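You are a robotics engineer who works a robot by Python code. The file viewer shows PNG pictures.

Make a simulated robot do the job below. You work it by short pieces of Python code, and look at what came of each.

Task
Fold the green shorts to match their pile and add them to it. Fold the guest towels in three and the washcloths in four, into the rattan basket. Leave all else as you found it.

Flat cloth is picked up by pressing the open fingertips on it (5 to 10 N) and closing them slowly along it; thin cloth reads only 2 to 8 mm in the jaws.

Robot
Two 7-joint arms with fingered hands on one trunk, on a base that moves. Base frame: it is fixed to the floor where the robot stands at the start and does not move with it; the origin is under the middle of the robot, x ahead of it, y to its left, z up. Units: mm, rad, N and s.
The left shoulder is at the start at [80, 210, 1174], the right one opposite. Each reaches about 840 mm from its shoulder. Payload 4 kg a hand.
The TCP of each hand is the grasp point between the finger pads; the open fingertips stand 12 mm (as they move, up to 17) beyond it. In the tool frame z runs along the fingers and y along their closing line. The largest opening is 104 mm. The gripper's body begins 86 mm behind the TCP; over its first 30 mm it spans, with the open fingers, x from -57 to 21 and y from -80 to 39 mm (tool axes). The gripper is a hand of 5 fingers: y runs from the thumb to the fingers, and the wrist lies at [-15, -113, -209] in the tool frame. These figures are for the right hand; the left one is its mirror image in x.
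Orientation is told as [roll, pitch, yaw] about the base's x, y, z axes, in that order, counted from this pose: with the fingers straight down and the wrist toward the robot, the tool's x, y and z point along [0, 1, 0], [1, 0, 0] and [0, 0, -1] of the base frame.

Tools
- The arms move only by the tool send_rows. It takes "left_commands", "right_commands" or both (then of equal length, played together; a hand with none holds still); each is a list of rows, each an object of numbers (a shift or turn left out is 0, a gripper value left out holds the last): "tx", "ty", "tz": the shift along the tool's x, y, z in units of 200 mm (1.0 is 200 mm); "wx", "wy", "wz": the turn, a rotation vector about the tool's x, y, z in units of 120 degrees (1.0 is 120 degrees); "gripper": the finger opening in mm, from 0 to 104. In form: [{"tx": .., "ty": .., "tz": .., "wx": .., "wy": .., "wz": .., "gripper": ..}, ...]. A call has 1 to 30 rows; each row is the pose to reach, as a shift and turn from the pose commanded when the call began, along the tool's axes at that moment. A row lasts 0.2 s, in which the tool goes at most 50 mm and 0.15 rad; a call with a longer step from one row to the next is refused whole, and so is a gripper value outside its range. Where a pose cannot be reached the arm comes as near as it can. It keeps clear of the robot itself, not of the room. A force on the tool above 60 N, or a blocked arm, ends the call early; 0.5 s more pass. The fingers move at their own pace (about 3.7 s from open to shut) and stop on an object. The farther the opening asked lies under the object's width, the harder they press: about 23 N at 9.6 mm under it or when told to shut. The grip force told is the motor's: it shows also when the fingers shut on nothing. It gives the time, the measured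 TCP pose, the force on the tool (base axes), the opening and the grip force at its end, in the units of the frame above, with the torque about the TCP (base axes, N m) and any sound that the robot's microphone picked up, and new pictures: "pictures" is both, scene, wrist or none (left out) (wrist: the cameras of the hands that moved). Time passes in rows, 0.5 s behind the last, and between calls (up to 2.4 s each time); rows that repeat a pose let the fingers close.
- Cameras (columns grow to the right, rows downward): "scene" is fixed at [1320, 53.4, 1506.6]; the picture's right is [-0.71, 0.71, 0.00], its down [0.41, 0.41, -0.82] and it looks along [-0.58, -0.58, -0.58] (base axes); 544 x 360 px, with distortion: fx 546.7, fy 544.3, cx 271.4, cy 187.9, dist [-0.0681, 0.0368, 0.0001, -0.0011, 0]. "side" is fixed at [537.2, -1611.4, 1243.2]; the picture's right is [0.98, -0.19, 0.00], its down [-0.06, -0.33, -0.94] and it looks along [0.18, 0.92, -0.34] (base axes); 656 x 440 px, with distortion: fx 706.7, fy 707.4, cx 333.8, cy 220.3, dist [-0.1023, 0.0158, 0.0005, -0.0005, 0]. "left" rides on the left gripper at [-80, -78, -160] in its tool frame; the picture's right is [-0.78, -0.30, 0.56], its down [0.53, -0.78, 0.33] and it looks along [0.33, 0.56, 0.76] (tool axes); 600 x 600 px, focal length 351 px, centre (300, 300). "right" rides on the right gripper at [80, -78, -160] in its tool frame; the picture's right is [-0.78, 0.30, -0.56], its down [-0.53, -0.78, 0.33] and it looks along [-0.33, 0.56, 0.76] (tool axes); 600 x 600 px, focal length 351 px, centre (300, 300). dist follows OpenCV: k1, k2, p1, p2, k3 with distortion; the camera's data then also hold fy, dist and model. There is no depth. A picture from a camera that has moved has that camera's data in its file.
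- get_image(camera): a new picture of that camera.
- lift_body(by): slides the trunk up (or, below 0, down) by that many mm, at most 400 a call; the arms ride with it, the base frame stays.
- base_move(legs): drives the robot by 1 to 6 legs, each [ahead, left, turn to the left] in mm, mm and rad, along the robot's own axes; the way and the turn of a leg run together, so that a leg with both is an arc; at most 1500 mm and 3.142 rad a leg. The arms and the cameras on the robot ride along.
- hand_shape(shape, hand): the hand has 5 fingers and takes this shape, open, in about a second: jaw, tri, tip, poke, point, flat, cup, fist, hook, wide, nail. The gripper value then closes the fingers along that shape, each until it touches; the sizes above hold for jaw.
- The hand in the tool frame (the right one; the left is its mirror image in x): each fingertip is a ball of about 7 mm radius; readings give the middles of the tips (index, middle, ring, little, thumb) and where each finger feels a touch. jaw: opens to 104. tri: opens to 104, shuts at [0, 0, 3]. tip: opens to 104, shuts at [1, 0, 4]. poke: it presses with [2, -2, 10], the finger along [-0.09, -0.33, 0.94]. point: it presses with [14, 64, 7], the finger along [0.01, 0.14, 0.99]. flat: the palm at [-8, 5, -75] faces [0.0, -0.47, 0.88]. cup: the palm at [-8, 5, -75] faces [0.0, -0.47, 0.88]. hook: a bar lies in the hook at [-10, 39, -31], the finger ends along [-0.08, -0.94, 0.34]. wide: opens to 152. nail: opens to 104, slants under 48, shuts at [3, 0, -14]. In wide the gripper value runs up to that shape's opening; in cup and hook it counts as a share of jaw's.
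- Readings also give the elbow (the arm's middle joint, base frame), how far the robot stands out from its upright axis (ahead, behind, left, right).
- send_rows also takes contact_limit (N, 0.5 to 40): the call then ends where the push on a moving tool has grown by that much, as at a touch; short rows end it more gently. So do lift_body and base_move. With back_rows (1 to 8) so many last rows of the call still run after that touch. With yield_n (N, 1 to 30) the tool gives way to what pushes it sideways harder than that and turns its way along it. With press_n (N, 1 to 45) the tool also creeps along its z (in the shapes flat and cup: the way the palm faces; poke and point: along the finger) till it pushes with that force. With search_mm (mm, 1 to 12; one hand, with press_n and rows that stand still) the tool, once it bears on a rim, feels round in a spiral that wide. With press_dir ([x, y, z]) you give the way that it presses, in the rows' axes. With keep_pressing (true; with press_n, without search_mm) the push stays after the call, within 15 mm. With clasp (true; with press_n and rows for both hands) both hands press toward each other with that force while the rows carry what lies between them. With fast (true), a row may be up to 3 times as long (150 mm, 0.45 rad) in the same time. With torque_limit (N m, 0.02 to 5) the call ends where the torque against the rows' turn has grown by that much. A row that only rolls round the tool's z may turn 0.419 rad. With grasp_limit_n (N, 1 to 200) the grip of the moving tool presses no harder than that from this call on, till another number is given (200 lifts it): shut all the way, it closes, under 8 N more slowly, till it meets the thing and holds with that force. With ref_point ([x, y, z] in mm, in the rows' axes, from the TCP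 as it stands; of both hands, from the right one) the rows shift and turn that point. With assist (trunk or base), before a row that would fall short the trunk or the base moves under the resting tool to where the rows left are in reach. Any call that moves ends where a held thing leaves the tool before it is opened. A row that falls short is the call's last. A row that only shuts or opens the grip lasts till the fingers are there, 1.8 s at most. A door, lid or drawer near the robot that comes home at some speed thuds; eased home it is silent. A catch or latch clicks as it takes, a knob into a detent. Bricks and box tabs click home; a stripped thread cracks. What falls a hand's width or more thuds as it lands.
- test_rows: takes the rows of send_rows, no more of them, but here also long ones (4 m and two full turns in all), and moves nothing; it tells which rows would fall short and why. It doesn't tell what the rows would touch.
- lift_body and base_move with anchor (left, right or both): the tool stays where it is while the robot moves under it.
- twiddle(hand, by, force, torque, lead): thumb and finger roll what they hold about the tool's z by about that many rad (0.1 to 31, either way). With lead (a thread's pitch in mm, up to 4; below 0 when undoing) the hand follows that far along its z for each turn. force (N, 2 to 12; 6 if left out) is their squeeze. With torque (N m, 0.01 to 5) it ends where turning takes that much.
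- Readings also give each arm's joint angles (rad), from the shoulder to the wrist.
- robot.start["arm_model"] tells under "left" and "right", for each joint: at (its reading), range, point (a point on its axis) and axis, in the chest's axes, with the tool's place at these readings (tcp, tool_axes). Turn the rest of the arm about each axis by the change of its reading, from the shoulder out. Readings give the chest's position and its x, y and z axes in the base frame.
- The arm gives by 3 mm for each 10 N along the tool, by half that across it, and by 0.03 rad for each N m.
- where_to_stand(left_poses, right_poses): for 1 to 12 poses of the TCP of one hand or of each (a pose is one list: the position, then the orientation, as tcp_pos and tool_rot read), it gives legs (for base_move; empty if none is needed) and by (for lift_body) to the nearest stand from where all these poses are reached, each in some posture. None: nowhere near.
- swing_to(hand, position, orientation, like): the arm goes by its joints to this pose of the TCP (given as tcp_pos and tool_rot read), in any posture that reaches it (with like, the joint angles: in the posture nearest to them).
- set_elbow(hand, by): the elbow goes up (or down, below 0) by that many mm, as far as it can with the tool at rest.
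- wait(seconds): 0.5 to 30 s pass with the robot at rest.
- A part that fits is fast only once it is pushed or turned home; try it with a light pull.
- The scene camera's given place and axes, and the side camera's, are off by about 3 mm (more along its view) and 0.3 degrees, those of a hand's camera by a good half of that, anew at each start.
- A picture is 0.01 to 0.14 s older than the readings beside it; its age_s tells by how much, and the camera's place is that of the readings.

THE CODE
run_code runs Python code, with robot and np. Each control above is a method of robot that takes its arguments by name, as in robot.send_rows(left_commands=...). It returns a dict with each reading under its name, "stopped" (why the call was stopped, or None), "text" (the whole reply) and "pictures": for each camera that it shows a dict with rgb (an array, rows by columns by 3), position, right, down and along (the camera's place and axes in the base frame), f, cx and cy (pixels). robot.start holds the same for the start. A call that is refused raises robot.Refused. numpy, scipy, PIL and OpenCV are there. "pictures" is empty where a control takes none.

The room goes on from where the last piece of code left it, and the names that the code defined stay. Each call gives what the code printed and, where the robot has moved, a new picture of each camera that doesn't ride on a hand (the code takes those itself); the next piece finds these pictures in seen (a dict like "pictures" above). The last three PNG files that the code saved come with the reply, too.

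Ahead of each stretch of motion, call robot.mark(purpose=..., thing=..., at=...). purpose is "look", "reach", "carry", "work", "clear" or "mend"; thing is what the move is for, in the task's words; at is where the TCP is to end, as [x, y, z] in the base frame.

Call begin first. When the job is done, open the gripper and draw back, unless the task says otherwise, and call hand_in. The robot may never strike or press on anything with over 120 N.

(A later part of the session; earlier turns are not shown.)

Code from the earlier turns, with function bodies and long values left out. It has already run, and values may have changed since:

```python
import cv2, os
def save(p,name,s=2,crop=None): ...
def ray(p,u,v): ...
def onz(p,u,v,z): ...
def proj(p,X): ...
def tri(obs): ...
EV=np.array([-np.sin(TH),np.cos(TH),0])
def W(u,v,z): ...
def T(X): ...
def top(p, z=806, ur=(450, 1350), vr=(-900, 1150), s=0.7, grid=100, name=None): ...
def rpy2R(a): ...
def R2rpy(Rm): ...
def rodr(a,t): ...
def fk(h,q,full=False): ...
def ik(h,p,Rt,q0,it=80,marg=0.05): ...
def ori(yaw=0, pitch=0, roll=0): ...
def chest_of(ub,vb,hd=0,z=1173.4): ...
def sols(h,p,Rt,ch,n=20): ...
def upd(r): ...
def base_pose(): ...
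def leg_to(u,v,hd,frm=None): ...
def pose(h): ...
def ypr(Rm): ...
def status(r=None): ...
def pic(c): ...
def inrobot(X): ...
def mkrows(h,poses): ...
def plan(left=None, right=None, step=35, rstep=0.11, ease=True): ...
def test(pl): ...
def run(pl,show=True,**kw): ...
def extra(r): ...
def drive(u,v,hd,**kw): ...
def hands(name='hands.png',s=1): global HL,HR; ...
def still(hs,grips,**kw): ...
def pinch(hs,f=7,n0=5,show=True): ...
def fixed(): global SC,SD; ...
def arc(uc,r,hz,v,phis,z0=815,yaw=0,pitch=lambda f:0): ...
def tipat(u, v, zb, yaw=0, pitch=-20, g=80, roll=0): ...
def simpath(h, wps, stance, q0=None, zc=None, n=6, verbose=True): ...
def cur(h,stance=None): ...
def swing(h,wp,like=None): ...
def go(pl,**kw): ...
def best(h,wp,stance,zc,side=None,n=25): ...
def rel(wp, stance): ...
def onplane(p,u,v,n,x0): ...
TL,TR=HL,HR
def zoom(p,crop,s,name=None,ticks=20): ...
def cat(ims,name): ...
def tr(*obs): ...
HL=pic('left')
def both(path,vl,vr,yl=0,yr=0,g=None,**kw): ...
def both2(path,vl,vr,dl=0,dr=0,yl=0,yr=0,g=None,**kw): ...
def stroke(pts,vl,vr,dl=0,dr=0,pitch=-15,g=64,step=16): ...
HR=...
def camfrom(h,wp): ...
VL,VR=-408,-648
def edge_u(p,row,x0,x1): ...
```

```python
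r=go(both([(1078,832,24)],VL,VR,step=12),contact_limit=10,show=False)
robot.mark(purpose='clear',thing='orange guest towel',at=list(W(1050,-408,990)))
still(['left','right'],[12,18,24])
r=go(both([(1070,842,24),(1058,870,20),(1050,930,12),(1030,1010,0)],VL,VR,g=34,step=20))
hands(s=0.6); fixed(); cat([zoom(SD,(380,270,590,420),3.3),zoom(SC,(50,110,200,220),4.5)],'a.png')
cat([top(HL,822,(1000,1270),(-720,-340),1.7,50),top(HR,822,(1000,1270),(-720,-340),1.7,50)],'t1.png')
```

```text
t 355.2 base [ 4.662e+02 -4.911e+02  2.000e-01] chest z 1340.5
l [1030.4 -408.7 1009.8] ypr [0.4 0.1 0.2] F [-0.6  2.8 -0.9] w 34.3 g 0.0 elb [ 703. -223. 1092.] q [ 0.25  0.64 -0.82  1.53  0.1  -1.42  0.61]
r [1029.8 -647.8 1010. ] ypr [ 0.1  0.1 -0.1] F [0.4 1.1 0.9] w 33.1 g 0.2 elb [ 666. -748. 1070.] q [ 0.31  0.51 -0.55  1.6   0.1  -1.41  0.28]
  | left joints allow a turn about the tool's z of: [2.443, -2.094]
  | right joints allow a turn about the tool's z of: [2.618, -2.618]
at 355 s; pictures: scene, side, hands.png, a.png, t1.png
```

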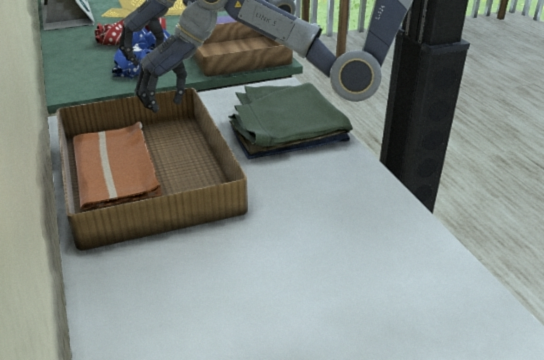

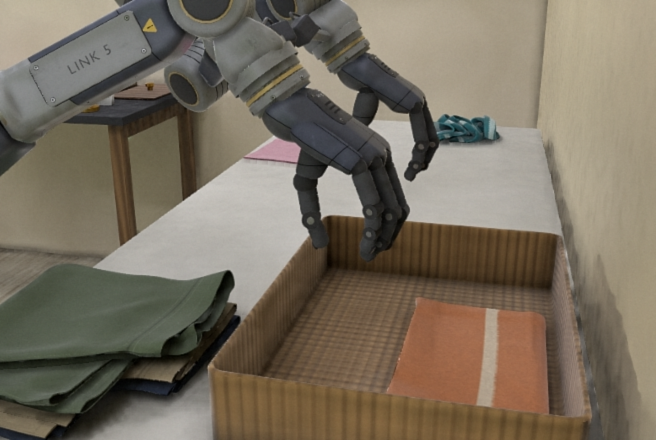

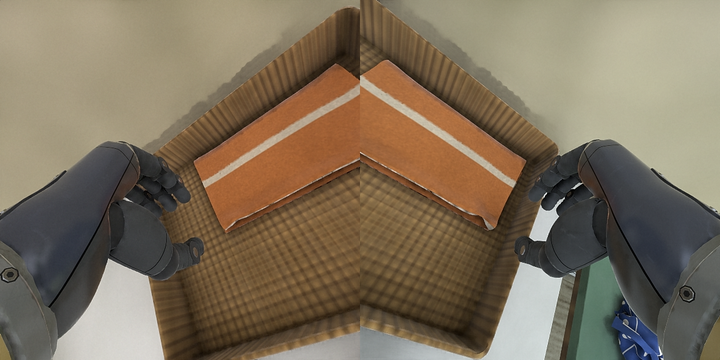

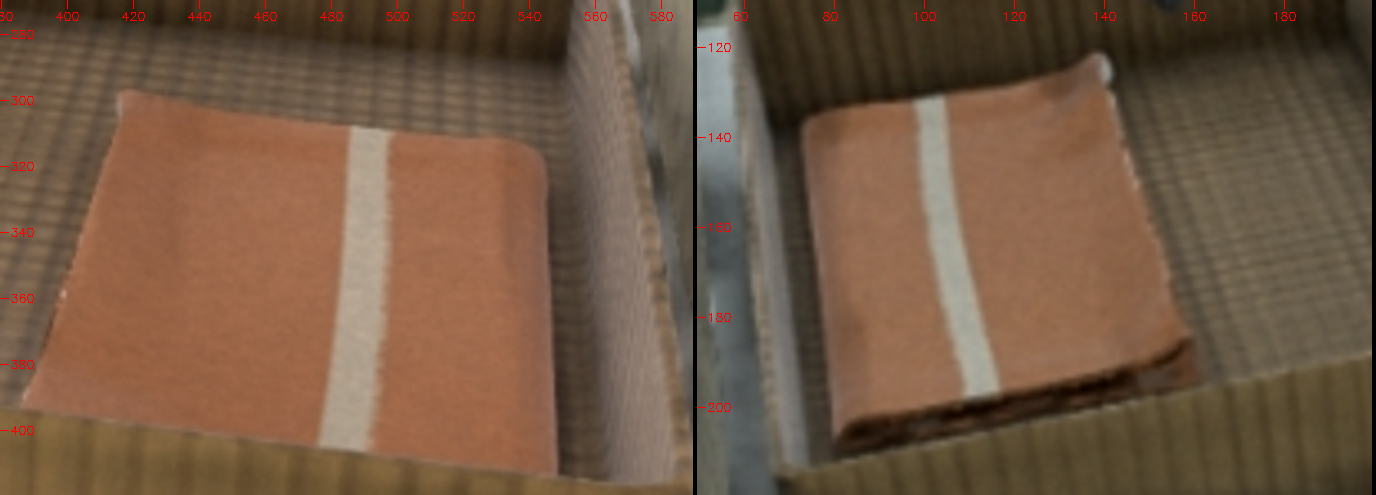

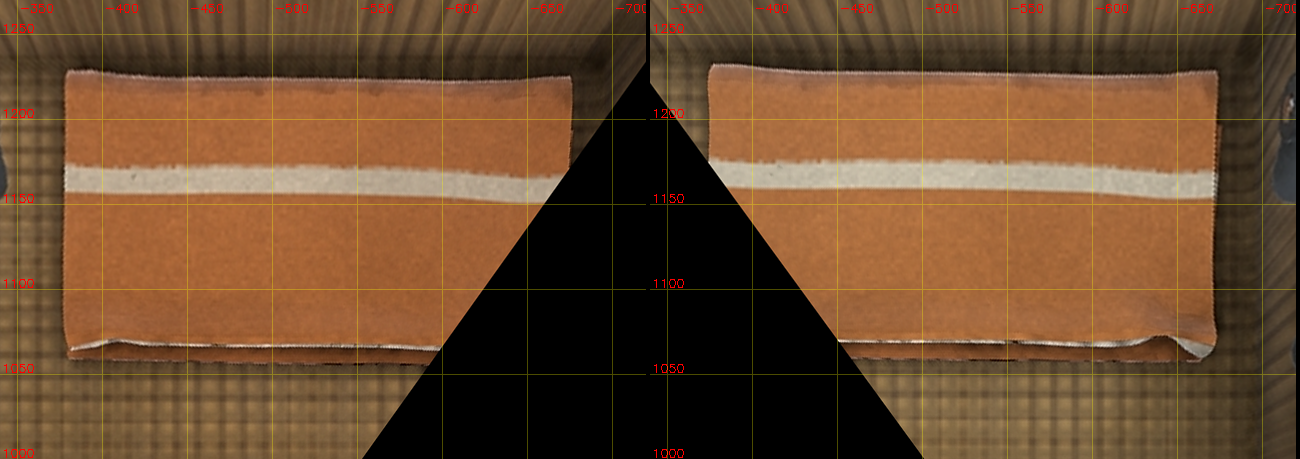

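```python
robot.mark(purpose='reach',thing='teal guest towel',at=list(W(1000,860,900)))
r=upd(robot.base_move(legs=[leg_to(400,520,0)])); status(r); extra(r)
r=go(plan(left=[(980,880,980,0,0,0,36)],right=[(1000,600,980,25,0,0,36)],step=35))
hands(); TL2,TR2=HL,HR
```

```text
t 360.9 base [3.990e+02 5.167e+02 2.000e-01] chest z 1340.5
l [ 964.8  593.1 1010.1] ypr [0.1 0.1 0.2] F [0.  0.9 0.3] w 34.3 g 0.0 elb [ 638.  781. 1092.] q [ 0.25  0.64 -0.82  1.53  0.1  -1.42  0.61]
r [ 962.8  353.6 1010.2] ypr [-0.2  0.2 -0.1] F [-0.4 -0.6  0.5] w 33.1 g 0.1 elb [ 600.  254. 1070.] q [ 0.31  0.51 -0.55  1.61  0.1  -1.41  0.28]
t 364.0 base [3.990e+02 5.168e+02 2.000e-01] chest z 1340.2
l [979.7 879.9 980.1] ypr [0.1 0.2 0.1] F [-2.5  1.7  0.6] w 36.3 g 0.0 elb [ 582.  852. 1089.] q [ 0.82  0.63 -0.63  1.34  0.48 -1.21 -0.18]
r [1000.2  600.9  979.9] ypr [25. -0.  0.] F [ 0.3 -0.1  0.5] w 35.5 g 0.2 elb [ 686.  336. 1126.] q [-0.21  0.83 -0.62  1.01  0.26 -1.11  0.32]
  | left joints allow a turn about the tool's z of: [1.571, -2.443]
  | right joints allow a turn about the tool's z of: [1.222, -1.222]
at 364 s; pictures: scene, side, hands.png
```

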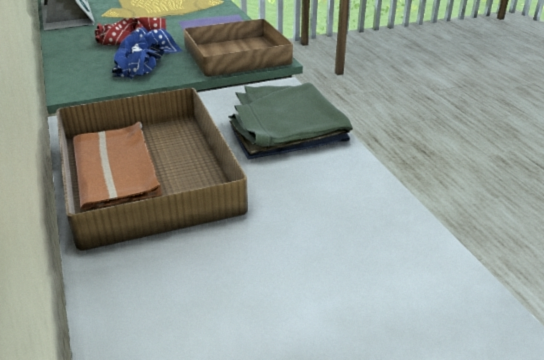

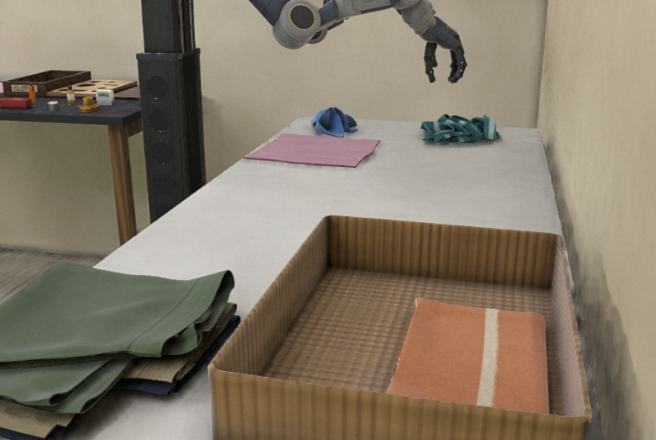

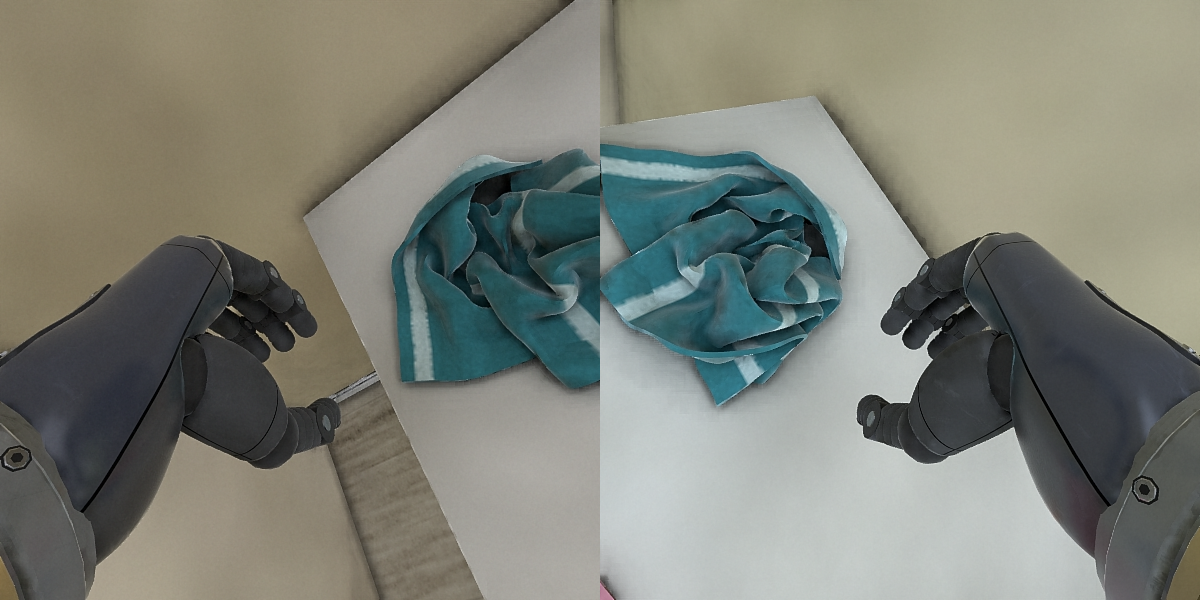

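```python
status()
hands('h.png',1.3)
fixed()
save(SC['rgb'],'sc.png') if False else None
zoom(SC,(0,0,544,360),2,'sc.png')
zoom(SD,(0,0,656,440),1.7,'sd.png')
```

```text
t 364.0 base [3.990e+02 5.168e+02 2.000e-01] chest z 1340.2
l [979.7 879.9 980.1] ypr [0.1 0.2 0.1] F [-2.5  1.7  0.6] w 36.3 g 0.0 elb [ 582.  852. 1089.] q [ 0.82  0.63 -0.63  1.34  0.48 -1.21 -0.18]
r [1000.2  600.9  979.9] ypr [25. -0.  0.] F [ 0.3 -0.1  0.5] w 35.5 g 0.2 elb [ 686.  336. 1126.] q [-0.21  0.83 -0.62  1.01  0.26 -1.11  0.32]
at 364 s; pictures: h.png, sc.png, sd.png
```

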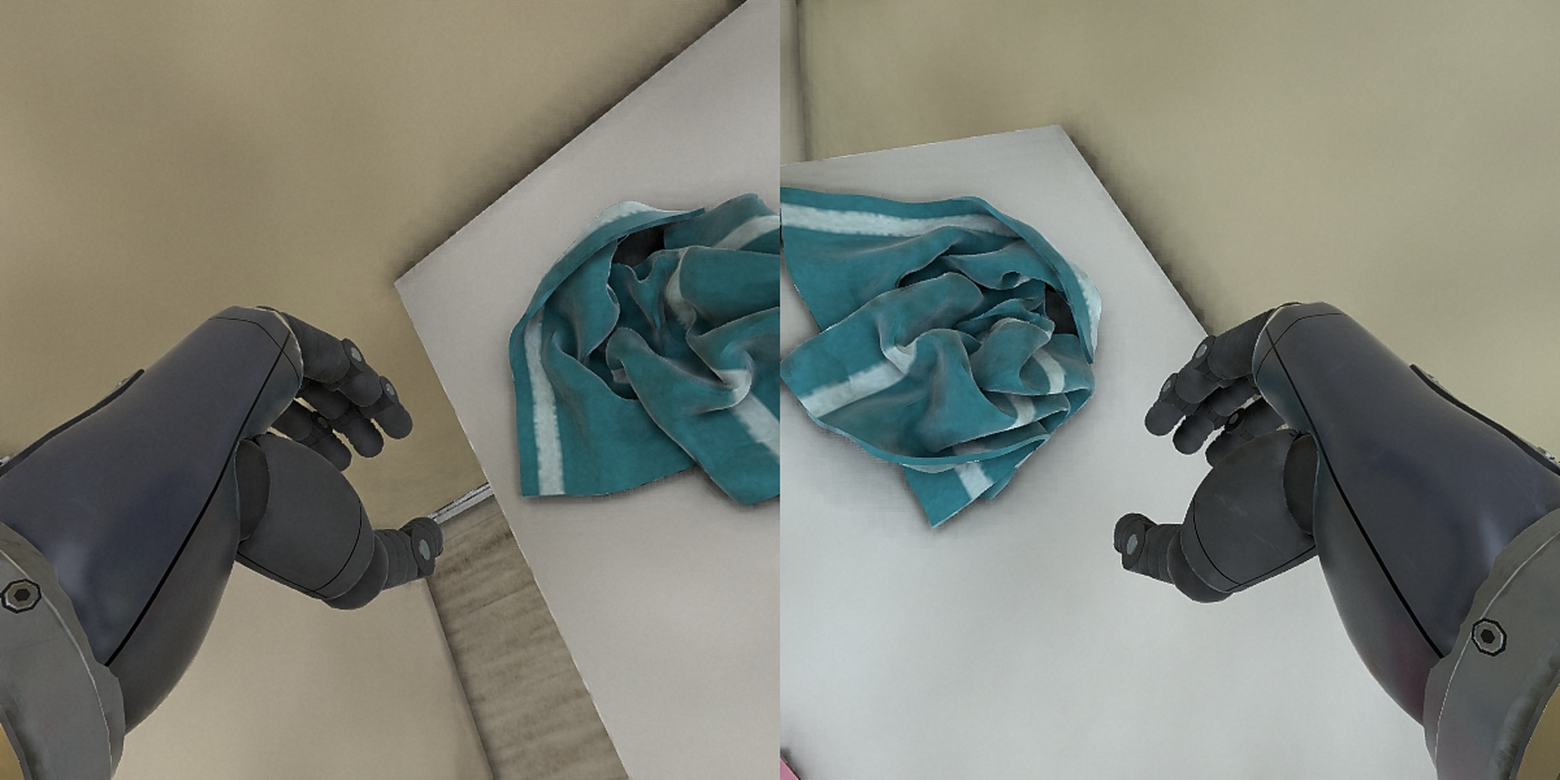

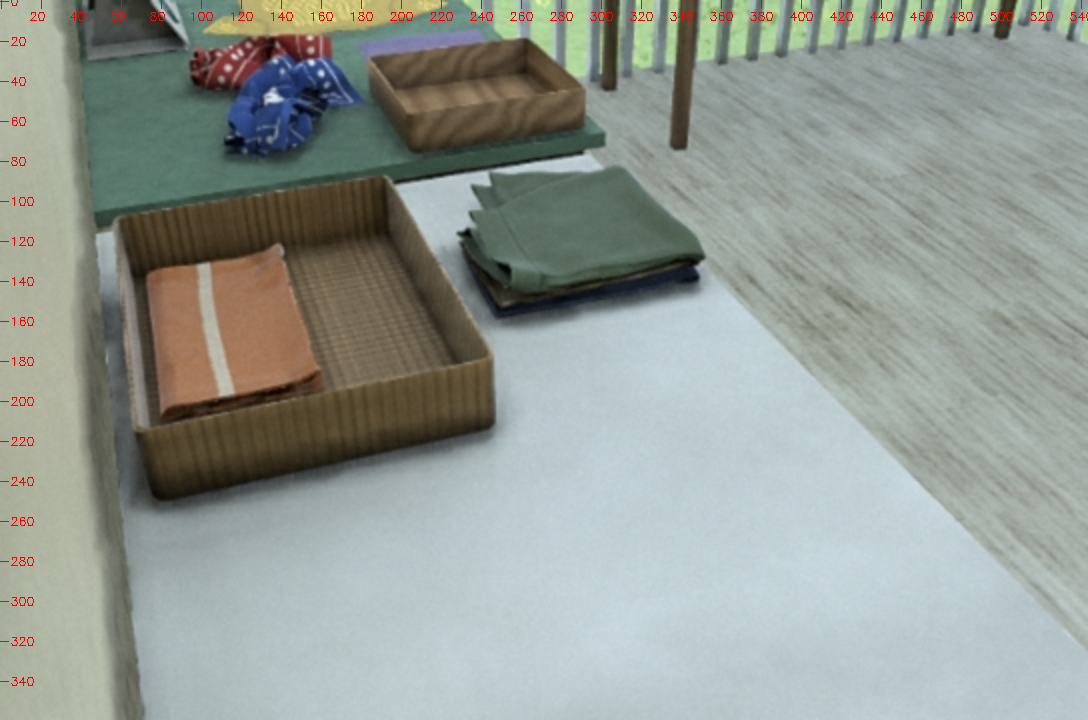

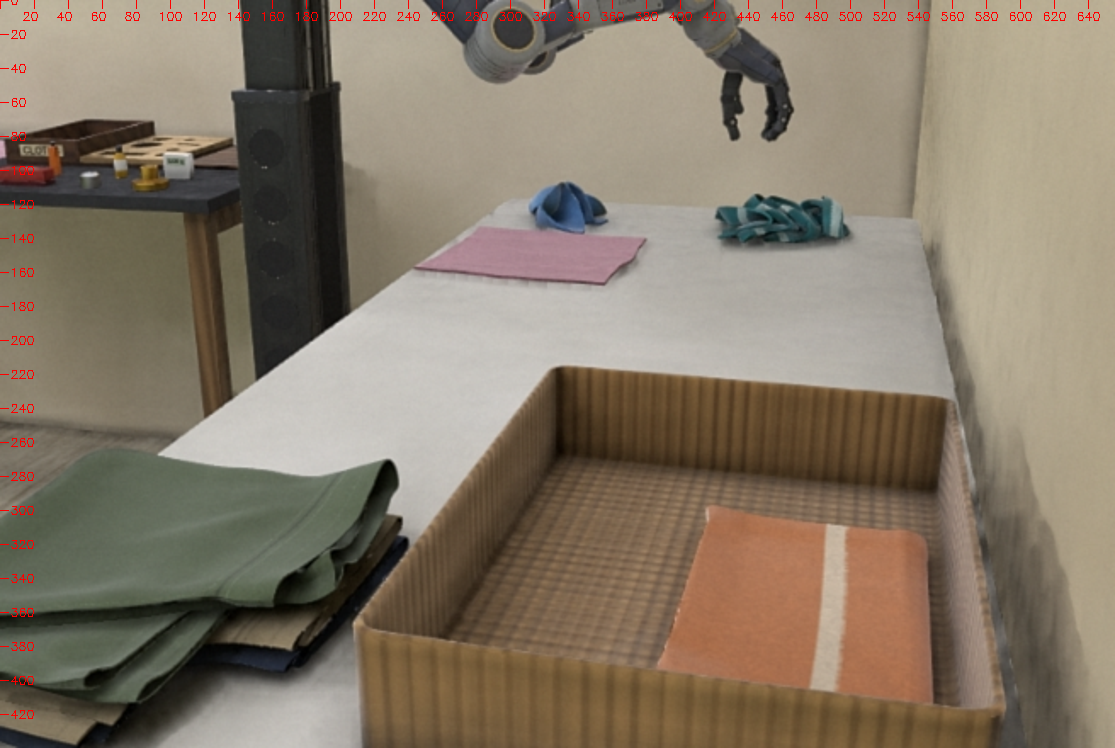

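```python
cat([zoom(HL,(370,120,600,410),3.2),zoom(HR,(0,120,280,420),3.1)],'z.png')
cat([zoom(TL,(300,100,600,450),2.4),zoom(TR,(0,100,330,450),2.4)],'z2.png')
zoom(SD,(400,90,530,160),8,'z3.png')
print(T(TL['position']),T(TR['position']),T(HL['position']),T(HR['position']))
```

```text
[ 791.58484924  664.95581541 1230.        ] [ 790.64147478  505.11961787 1229.9       ] [ 901.99027974  799.36076665 1140.1       ] [ 895.64032196  641.21242478 1139.9       ]
at 364 s; pictures: z.png, z2.png, z3.png
```

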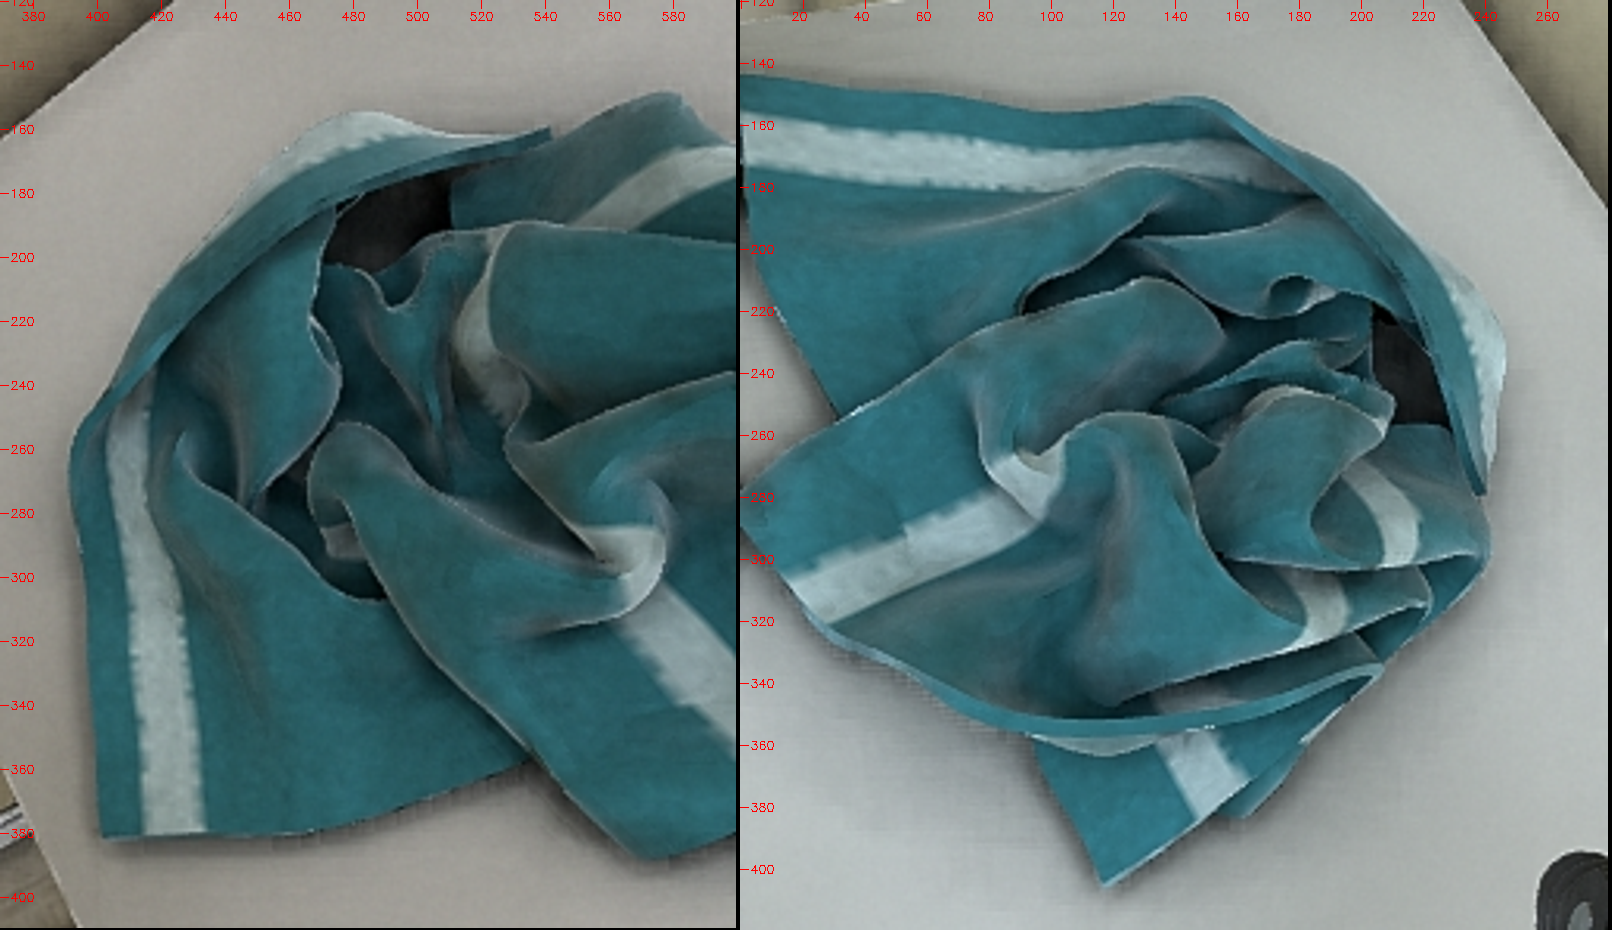

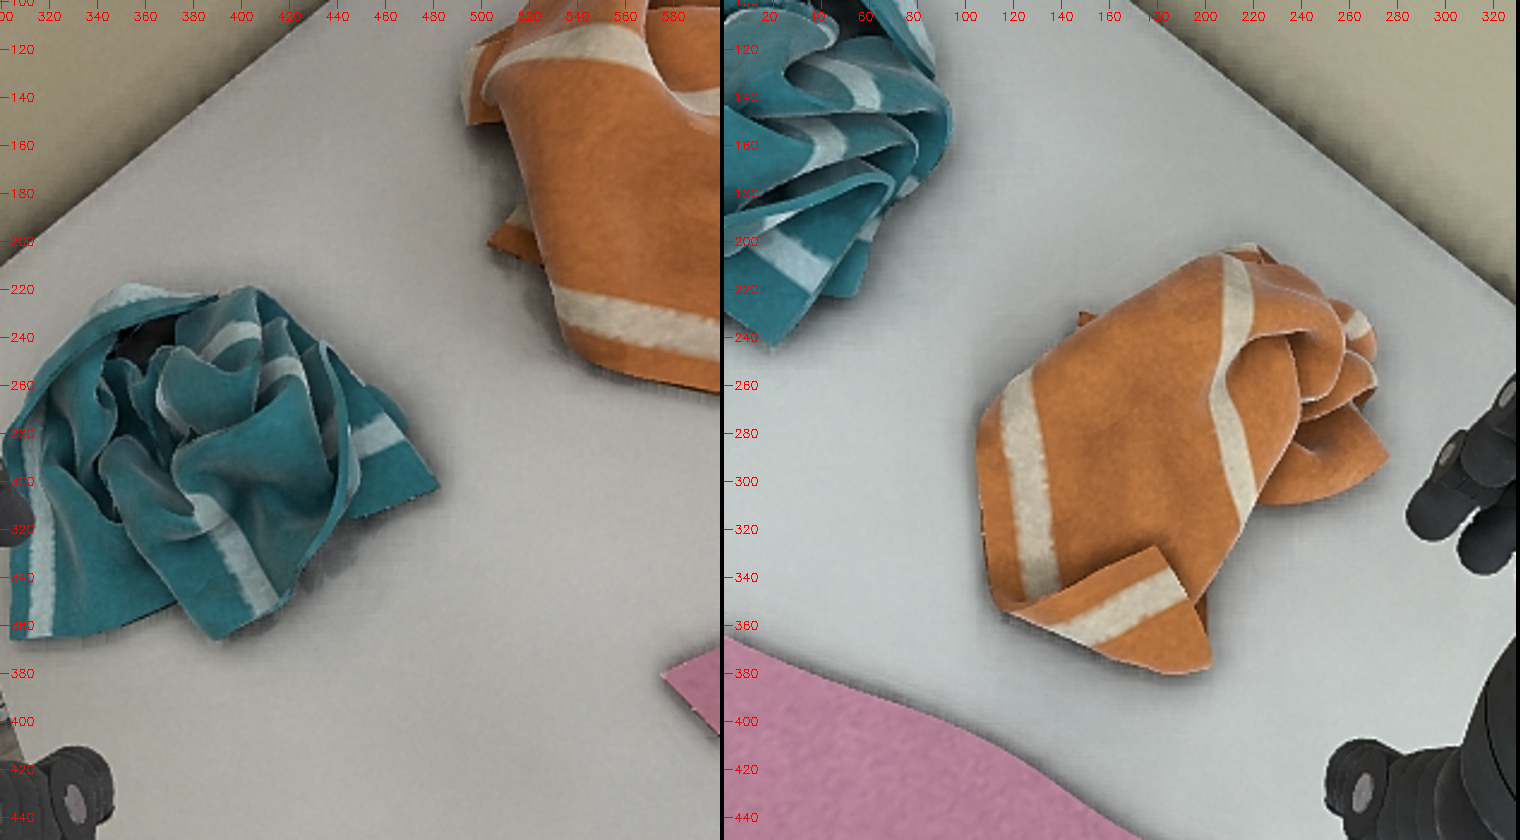

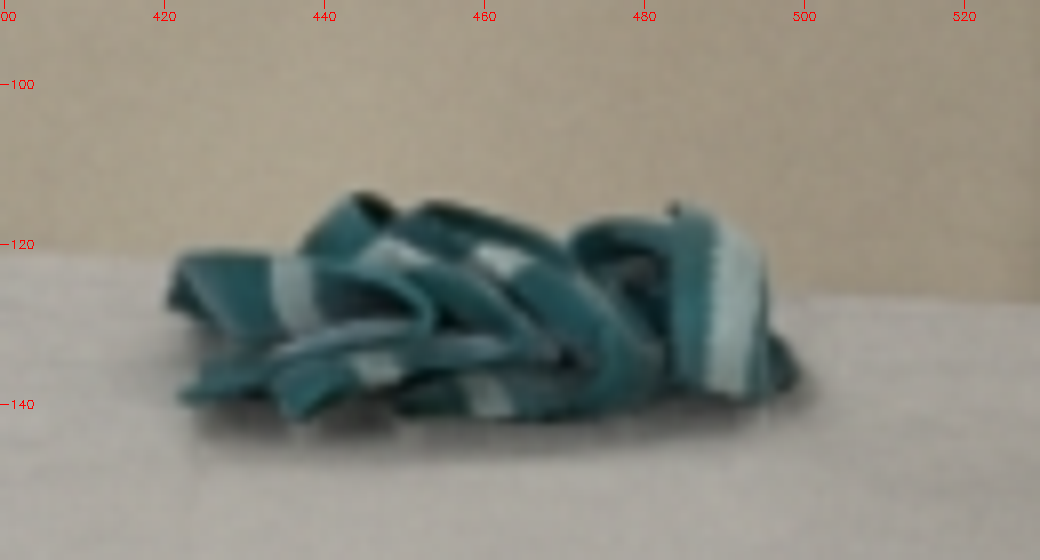

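```python
print('C1',tr((HL,401,381),(TL,303.5,366)))
print('C2',tr((HL,542,161),(HR,239,279),(TL,390,223),(TR,88,131)))
print('C4',tr((HL,572,394),(TL,390,366)), tr((HL,572,394),(TL,390,366),(SD,421,128)))
print('C3',tr((HR,118,406),(TL,482,302),(TR,22,244)), tr((HR,118,406),(TL,482,302),(SD,422,139)))
def curve3(pa,A,pb,B):
    # for each point of polyline A in pa, find best match on polyline B in pb
    B=np.array(B,float); t=np.linspace(0,len(B)-1,400); Bx=np.interp(t,np.arange(len(B)),B[:,0]); By=np.interp(t,np.arange(len(B)),B[:,1])
    out=[]
    for a in A:
        o1,d1=ray(pa,*a); bestm=None
        for x,y in zip(Bx,By):
            o2,d2=ray(pb,x,y); n=np.cross(d1,d2); e=abs((o2-o1)@n)/np.linalg.norm(n)
            if bestm is None or e<bestm[0]: bestm=(e,x,y)
        X,e=tr((pa,*a),(pb,bestm[1],bestm[2])); out.append(X); print(a,(round(bestm[1]),round(bestm[2])),X,e)
    return out
cat([zoom(HL,(380,140,560,300),4.5),zoom(HR,(100,140,260,300),4.5)],'z.png')
cat([zoom(HL,(450,240,600,410),4.5),zoom(HR,(0,260,230,420),4.0)],'z2.png')
```

```text
C1 ([999.0, 878.0, 809.0], [0.4, 0.4])
C2 ([1111.0, 671.0, 824.0], [1.6, 1.3, 1.5, 3.5])
C4 ([935.0, 766.0, 808.0], [2.4, 2.4]) ([933.0, 766.0, 813.0], [2.4, 3.2, 2.5])
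C3 ([951.0, 636.0, 811.0], [1.0, 1.1, 1.7]) ([950.0, 637.0, 811.0], [0.7, 0.6, 0.4])
at 364 s; pictures: z.png, z2.png
```

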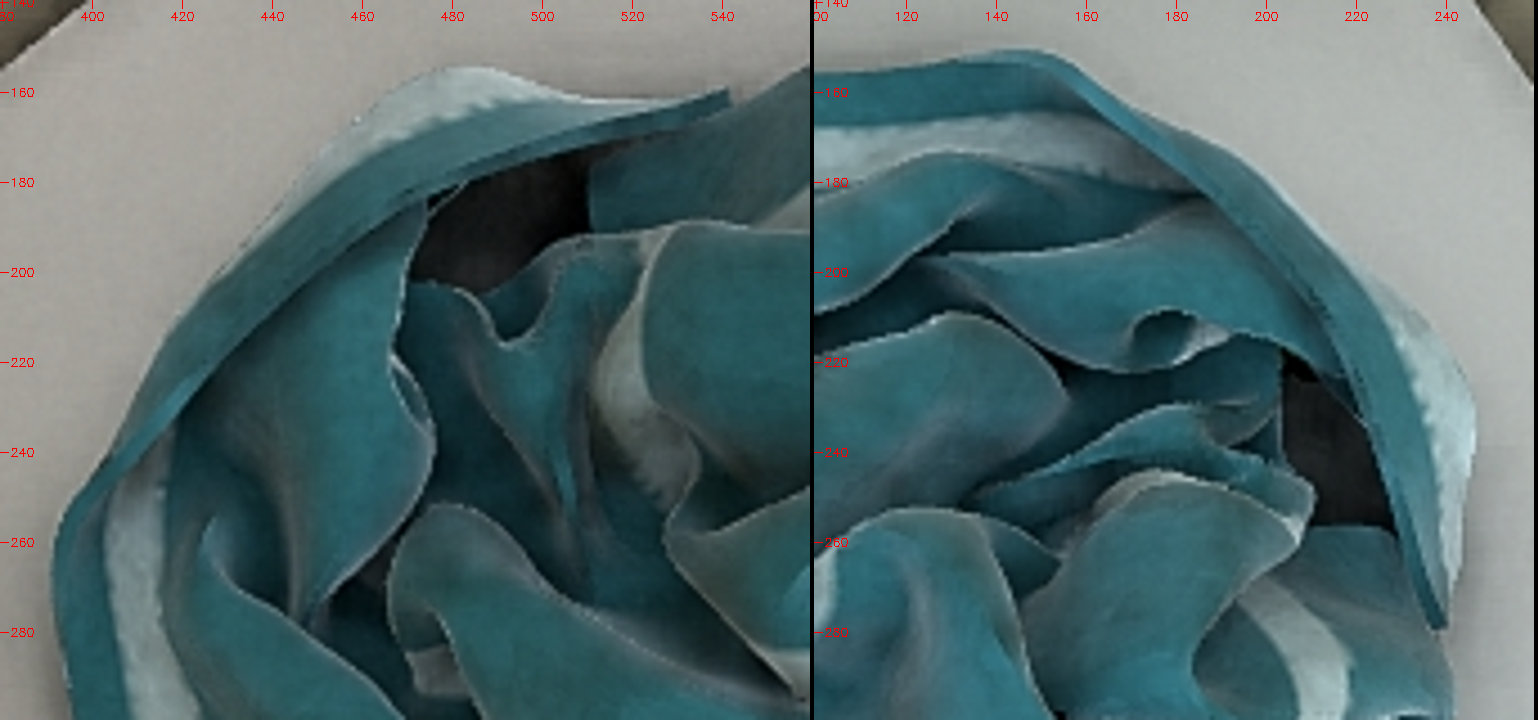

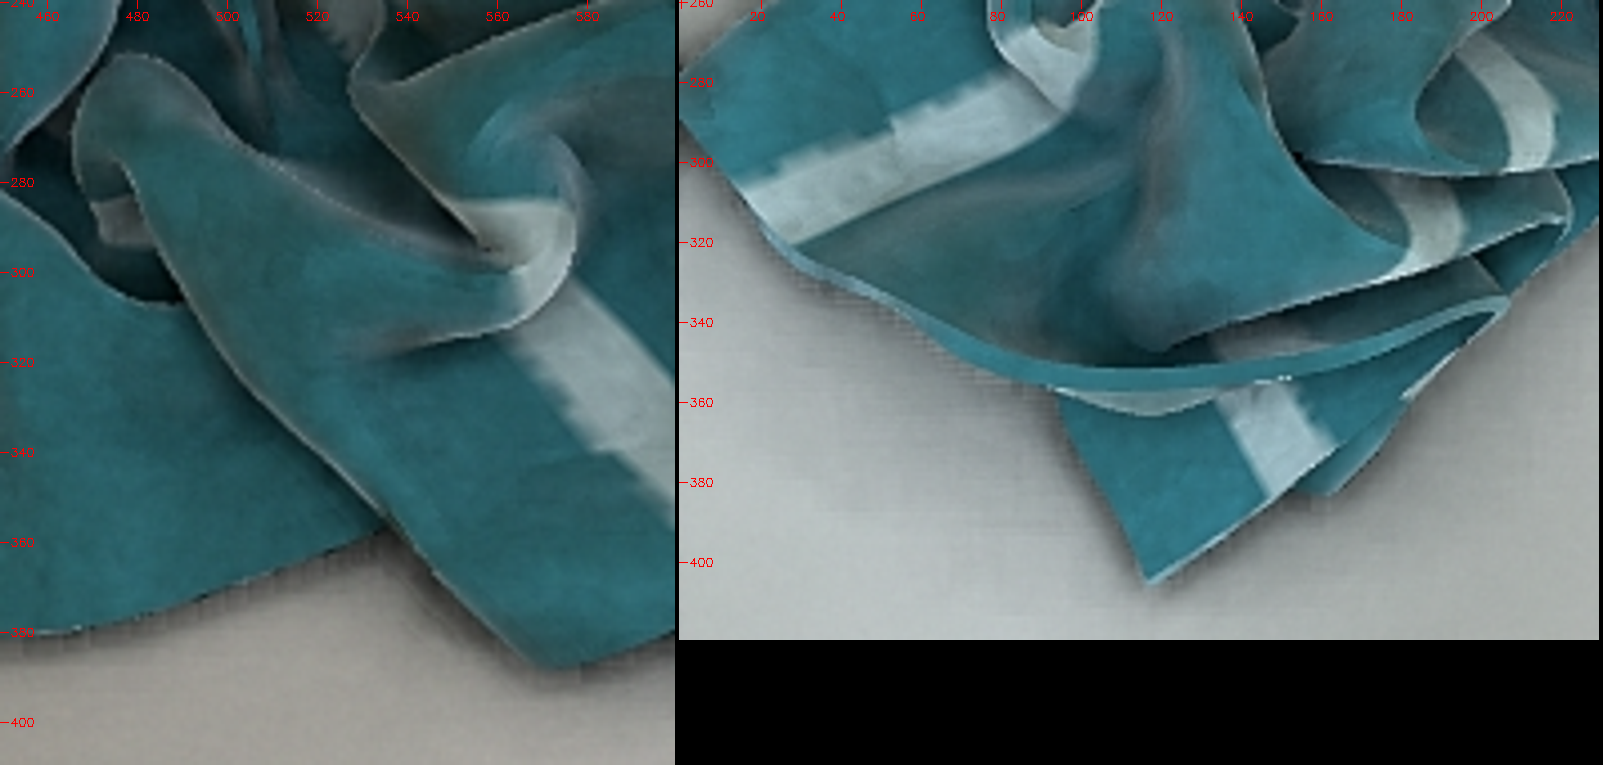

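```python
cat([zoom(TL,(295,205,415,305),6.5),zoom(TR,(0,40,120,160),5.5)],'z.png')
```

```text
at 364 s; pictures: z.png
```

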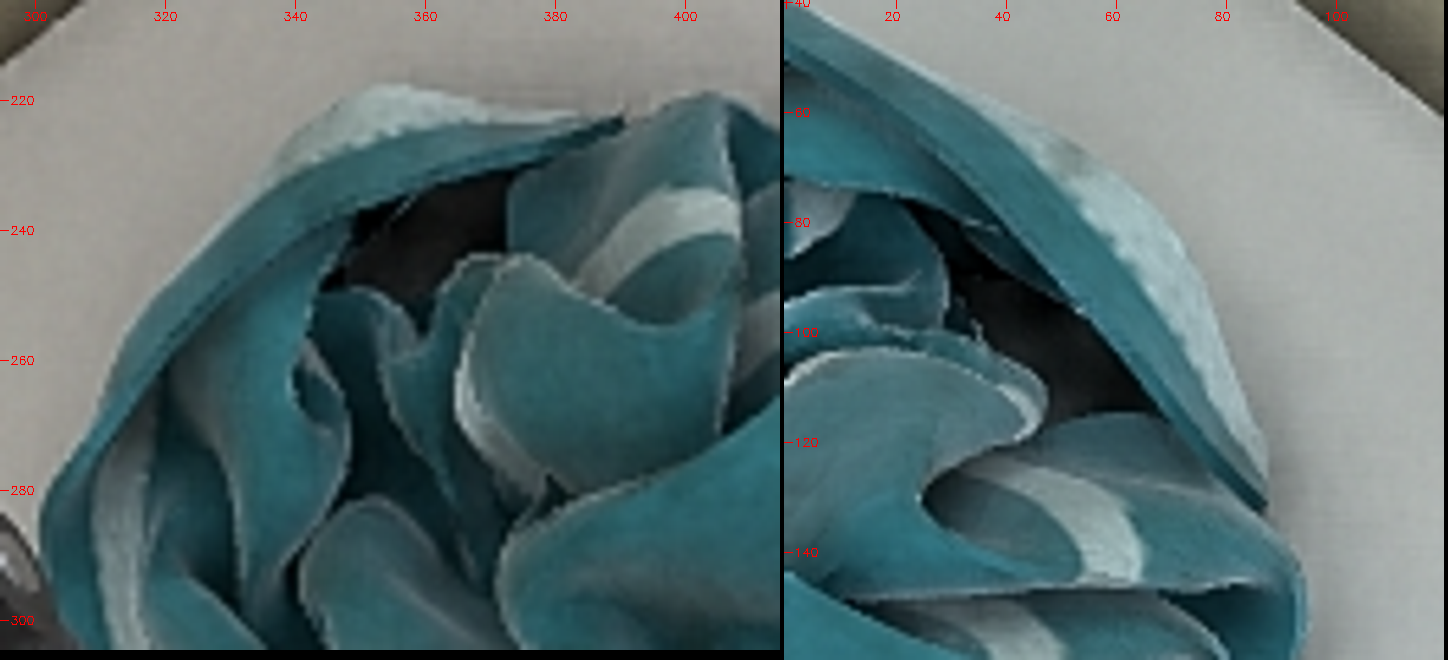

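```python
eHL=[(404,245),(420,225),(440,206),(460,192),(480,180),(500,173),(520,167),(541,161)]
eTL=[(308,275),(315,264),(325,253),(335,244),(350,236),(365,230),(380,226),(390,223)]
eHR=[(160,158),(175,172),(190,186),(205,205),(218,225),(226,245),(232,265),(238,279)]
eTR=[(0,48),(20,62),(40,82),(55,98),(70,116),(87,131)]
print('HL-TL'); curve3(HL,eHL,TL,eTL)
print('HR-TR'); curve3(HR,eHR,TR,eTR)
print('HR-TL'); curve3(HR,eHR,TL,eTL)
print('HL-TR'); curve3(HL,eHL,TR,eTR);
print('fold tip',tr((HL,511,175),(TL,373,232)), tr((HL,511,175),(HR,212,258)))
print('loop',tr((HL,530,190),(TL,376,244),(HR,205,256)))
```

```text
HL-TL
(404, 245) (308, 275) [1108.0, 807.0, 836.0] [0.3, 0.3]
(420, 225) (316, 263) [1109.0, 785.0, 848.0] [0.0, 0.0]
(440, 206) (327, 252) [1111.0, 762.0, 852.0] [0.0, 0.0]
(460, 192) (376, 227) [1266.0, 699.0, 639.0] [0.0, 0.0]
(480, 180) (350, 236) [1112.0, 723.0, 848.0] [0.2, 0.2]
(500, 173) (343, 240) [1070.0, 724.0, 900.0] [0.0, 0.0]
(520, 167) (377, 227) [1113.0, 688.0, 828.0] [0.0, 0.0]
(541, 161) (331, 247) [1019.0, 727.0, 962.0] [0.0, 0.0]
HR-TR
(160, 158) (0, 48) [1142.0, 817.0, 808.0] [20.2, 20.2]
(175, 172) (0, 48) [1156.0, 816.0, 793.0] [10.8, 10.8]
(190, 186) (0, 48) [1115.0, 773.0, 848.0] [3.6, 3.6]
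(205, 205) (4, 50) [1069.0, 729.0, 907.0] [0.0, 0.0]
(218, 225) (23, 65) [1063.0, 708.0, 913.0] [0.0, 0.0]
(226, 245) (31, 73) [1044.0, 687.0, 933.0] [0.0, 0.0]
(232, 265) (23, 65) [1006.0, 665.0, 980.0] [0.0, 0.0]
(238, 279) (31, 73) [1002.0, 657.0, 982.0] [0.0, 0.0]
HR-TL
(160, 158) (315, 264) [1040.0, 760.0, 932.0] [1.6, 1.6]
(175, 172) (315, 264) [1086.0, 778.0, 876.0] [0.5, 0.5]
(190, 186) (321, 257) [1109.0, 773.0, 851.0] [0.0, 0.0]
(205, 205) (336, 243) [1088.0, 738.0, 882.0] [0.1, 0.1]
(218, 225) (348, 237) [1103.0, 724.0, 859.0] [0.0, 0.0]
(226, 245) (363, 231) [1097.0, 703.0, 858.0] [0.0, 0.0]
(232, 265) (378, 227) [1095.0, 685.0, 850.0] [0.0, 0.0]
(238, 279) (389, 223) [1104.0, 672.0, 831.0] [0.0, 0.0]
HL-TR
(404, 245) (0, 48) [1147.0, 806.0, 799.0] [11.7, 11.7]
(420, 225) (70, 116) [1252.0, 775.0, 651.0] [3.7, 3.7]
(440, 206) (60, 104) [1185.0, 748.0, 750.0] [0.0, 0.0]
(460, 192) (47, 90) [1137.0, 735.0, 816.0] [0.0, 0.0]
(480, 180) (2, 49) [1076.0, 736.0, 899.0] [0.0, 0.0]
(500, 173) (58, 101) [1111.0, 706.0, 841.0] [0.0, 0.0]
(520, 167) (70, 116) [1110.0, 690.0, 834.0] [0.0, 0.0]
(541, 161) (70, 116) [1094.0, 682.0, 851.0] [1.8, 1.8]
fold tip ([1114.0, 696.0, 824.0], [0.5, 0.5]) ([1094.0, 702.0, 842.0], [6.8, 6.8])
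loop ([1075.0, 702.0, 850.0], [0.7, 3.4, 2.9])
at 364 s; pictures: none, as the robot has not moved
```

```python
robot.mark(purpose='reach',thing='teal guest towel',at=[float(x) for x in W(1135,724,839)])
drive(445,540,8)
pl=plan(left=[(1020,885,1010,-5,2,0,34)],right=[(1104,716,1015,20,30,0,52)])
r=go(pl)
if r is not None:
    r=upd(robot.lift_body(by=-105)); status(r); extra(r)
    hands('h.png',1.3)
```

```text
t 365.6 base [447.  539.6   7.8] chest z 1340.1
l [971.8 979.4 979.3] ypr [7.9 0.1 0. ] F [-1.2  0.3 -1.2] w 36.3 g 0.1 elb [ 580.  897. 1089.] q [ 0.82  0.63 -0.63  1.35  0.48 -1.22 -0.17]
r [1030.   706.1  979.3] ypr [32.8 -0.1  0. ] F [-0.8 -0.4  0.2] w 35.5 g 0.0 elb [ 755.  400. 1126.] q [-0.21  0.83 -0.62  1.02  0.26 -1.11  0.32]
t 368.2 base [446.9 539.4   7.7] chest z 1340.2
l [1018.9  883.4 1010.7] ypr [-4.8  1.9  0.1] F [-0.4  0.7  0.2] w 33.5 g 0.1 elb [ 620.  892. 1103.] q [ 0.63  0.71 -0.66  1.34  0.55 -1.23 -0.17]
r [1103.2  714.4 1016. ] ypr [20.2 30.  -0. ] F [-1.2 -0.3 -0.6] w 51.1 g 0.1 elb [ 726.  397. 1103.] q [-0.24  0.71 -0.58  1.02 -0.43 -0.68  0.89]
  | left joints allow a turn about the tool's z of: [1.396, -2.443]
  | right joints allow a turn about the tool's z of: [1.396, -1.92]
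t 370.1 base [446.9 539.4   7.7] chest z 1235.3
l [1018.3  883.5  906.8] ypr [-4.8  1.9  0.1] F [-3.   2.5 -2.5] w 33.5 g 0.0 elb [619. 895. 999.] q [ 0.64  0.72 -0.68  1.34  0.55 -1.23 -0.16]
r [1102.6  713.7  912.2] ypr [20.1 30.1  0.1] F [-0.4 -0.4  0.2] w 51.1 g 0.0 elb [728. 396. 998.] q [-0.23  0.72 -0.6   1.02 -0.42 -0.69  0.89]
at 370 s; pictures: scene, side, h.png
```

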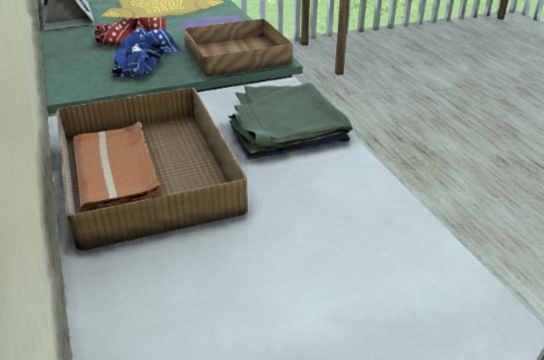

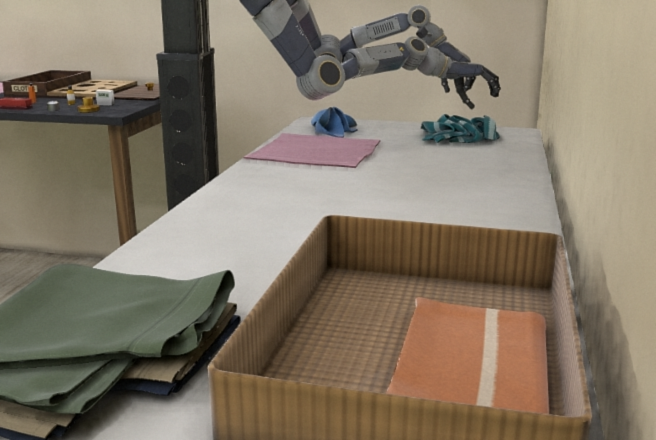

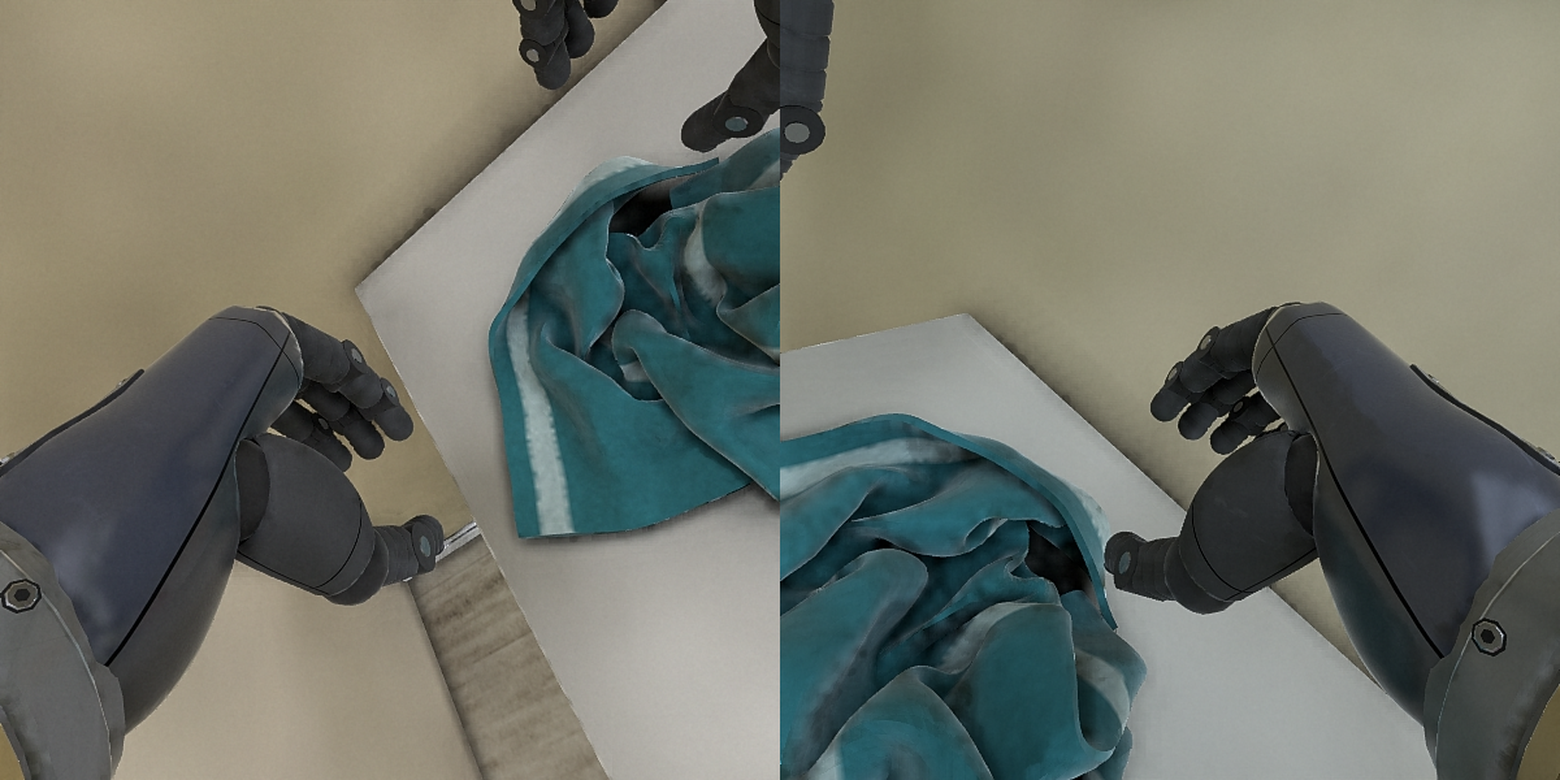

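```python
TL3,TR3=HL,HR
def mark_pts(p,crop,s,pts,cols=None):
    im=zoom(p,crop,s)
    for i,X in enumerate(pts):
        x,y=proj(p,W(*X)); c=(255,0,0) if cols is None else cols[i]
        r=max(3,int(7*p['f']/((W(*X)-p['position'])@p['along'])*s))
        cv2.circle(im,(int((x+0.5-crop[0])*s),int((y+0.5-crop[1])*s)),r,c,1)
    return im
def tips(h,wp):
    Rt=ori(*wp[3:6]); p=W(*wp[:3]); g=wp[6]/2+7.5; sx=1 if h=='right' else -1
    return [T(p+Rt@np.array(o)) for o in ([0,-g,2],[6*sx,g,3],[-11*sx,g,4],[-28*sx,g,0])]
P2=(1120,722,845,20,30,0,52);P3=(1135,724,839,20,30,0,52)
pts=tips('right',P2)+tips('right',P3); cols=[(255,255,0)]*4+[(255,0,0)]*4
print(np.round(pts))
cat([mark_pts(HL,(420,70,600,230),4.4,pts,cols),mark_pts(HR,(130,330,310,510),4.2,pts,cols)],'z.png')
print('C1',tr((HL,399,414),(TL2,401,381),(TL,303.5,366)))
print('C2',tr((HL,553,124),(HR,257,482),(TL2,542,161),(TR2,239,279)))
```

```text
[[1094.  712.  827.]
 [1147.  738.  859.]
 [1153.  722.  858.]
 [1157.  706.  862.]
 [1109.  714.  821.]
 [1162.  740.  853.]
 [1168.  724.  852.]
 [1172.  708.  856.]]
C1 ([999.0, 878.0, 809.0], [0.2, 0.5, 0.4])
C2 ([1110.0, 672.0, 823.0], [1.1, 1.9, 1.5, 1.0])
at 370 s; pictures: z.png
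```

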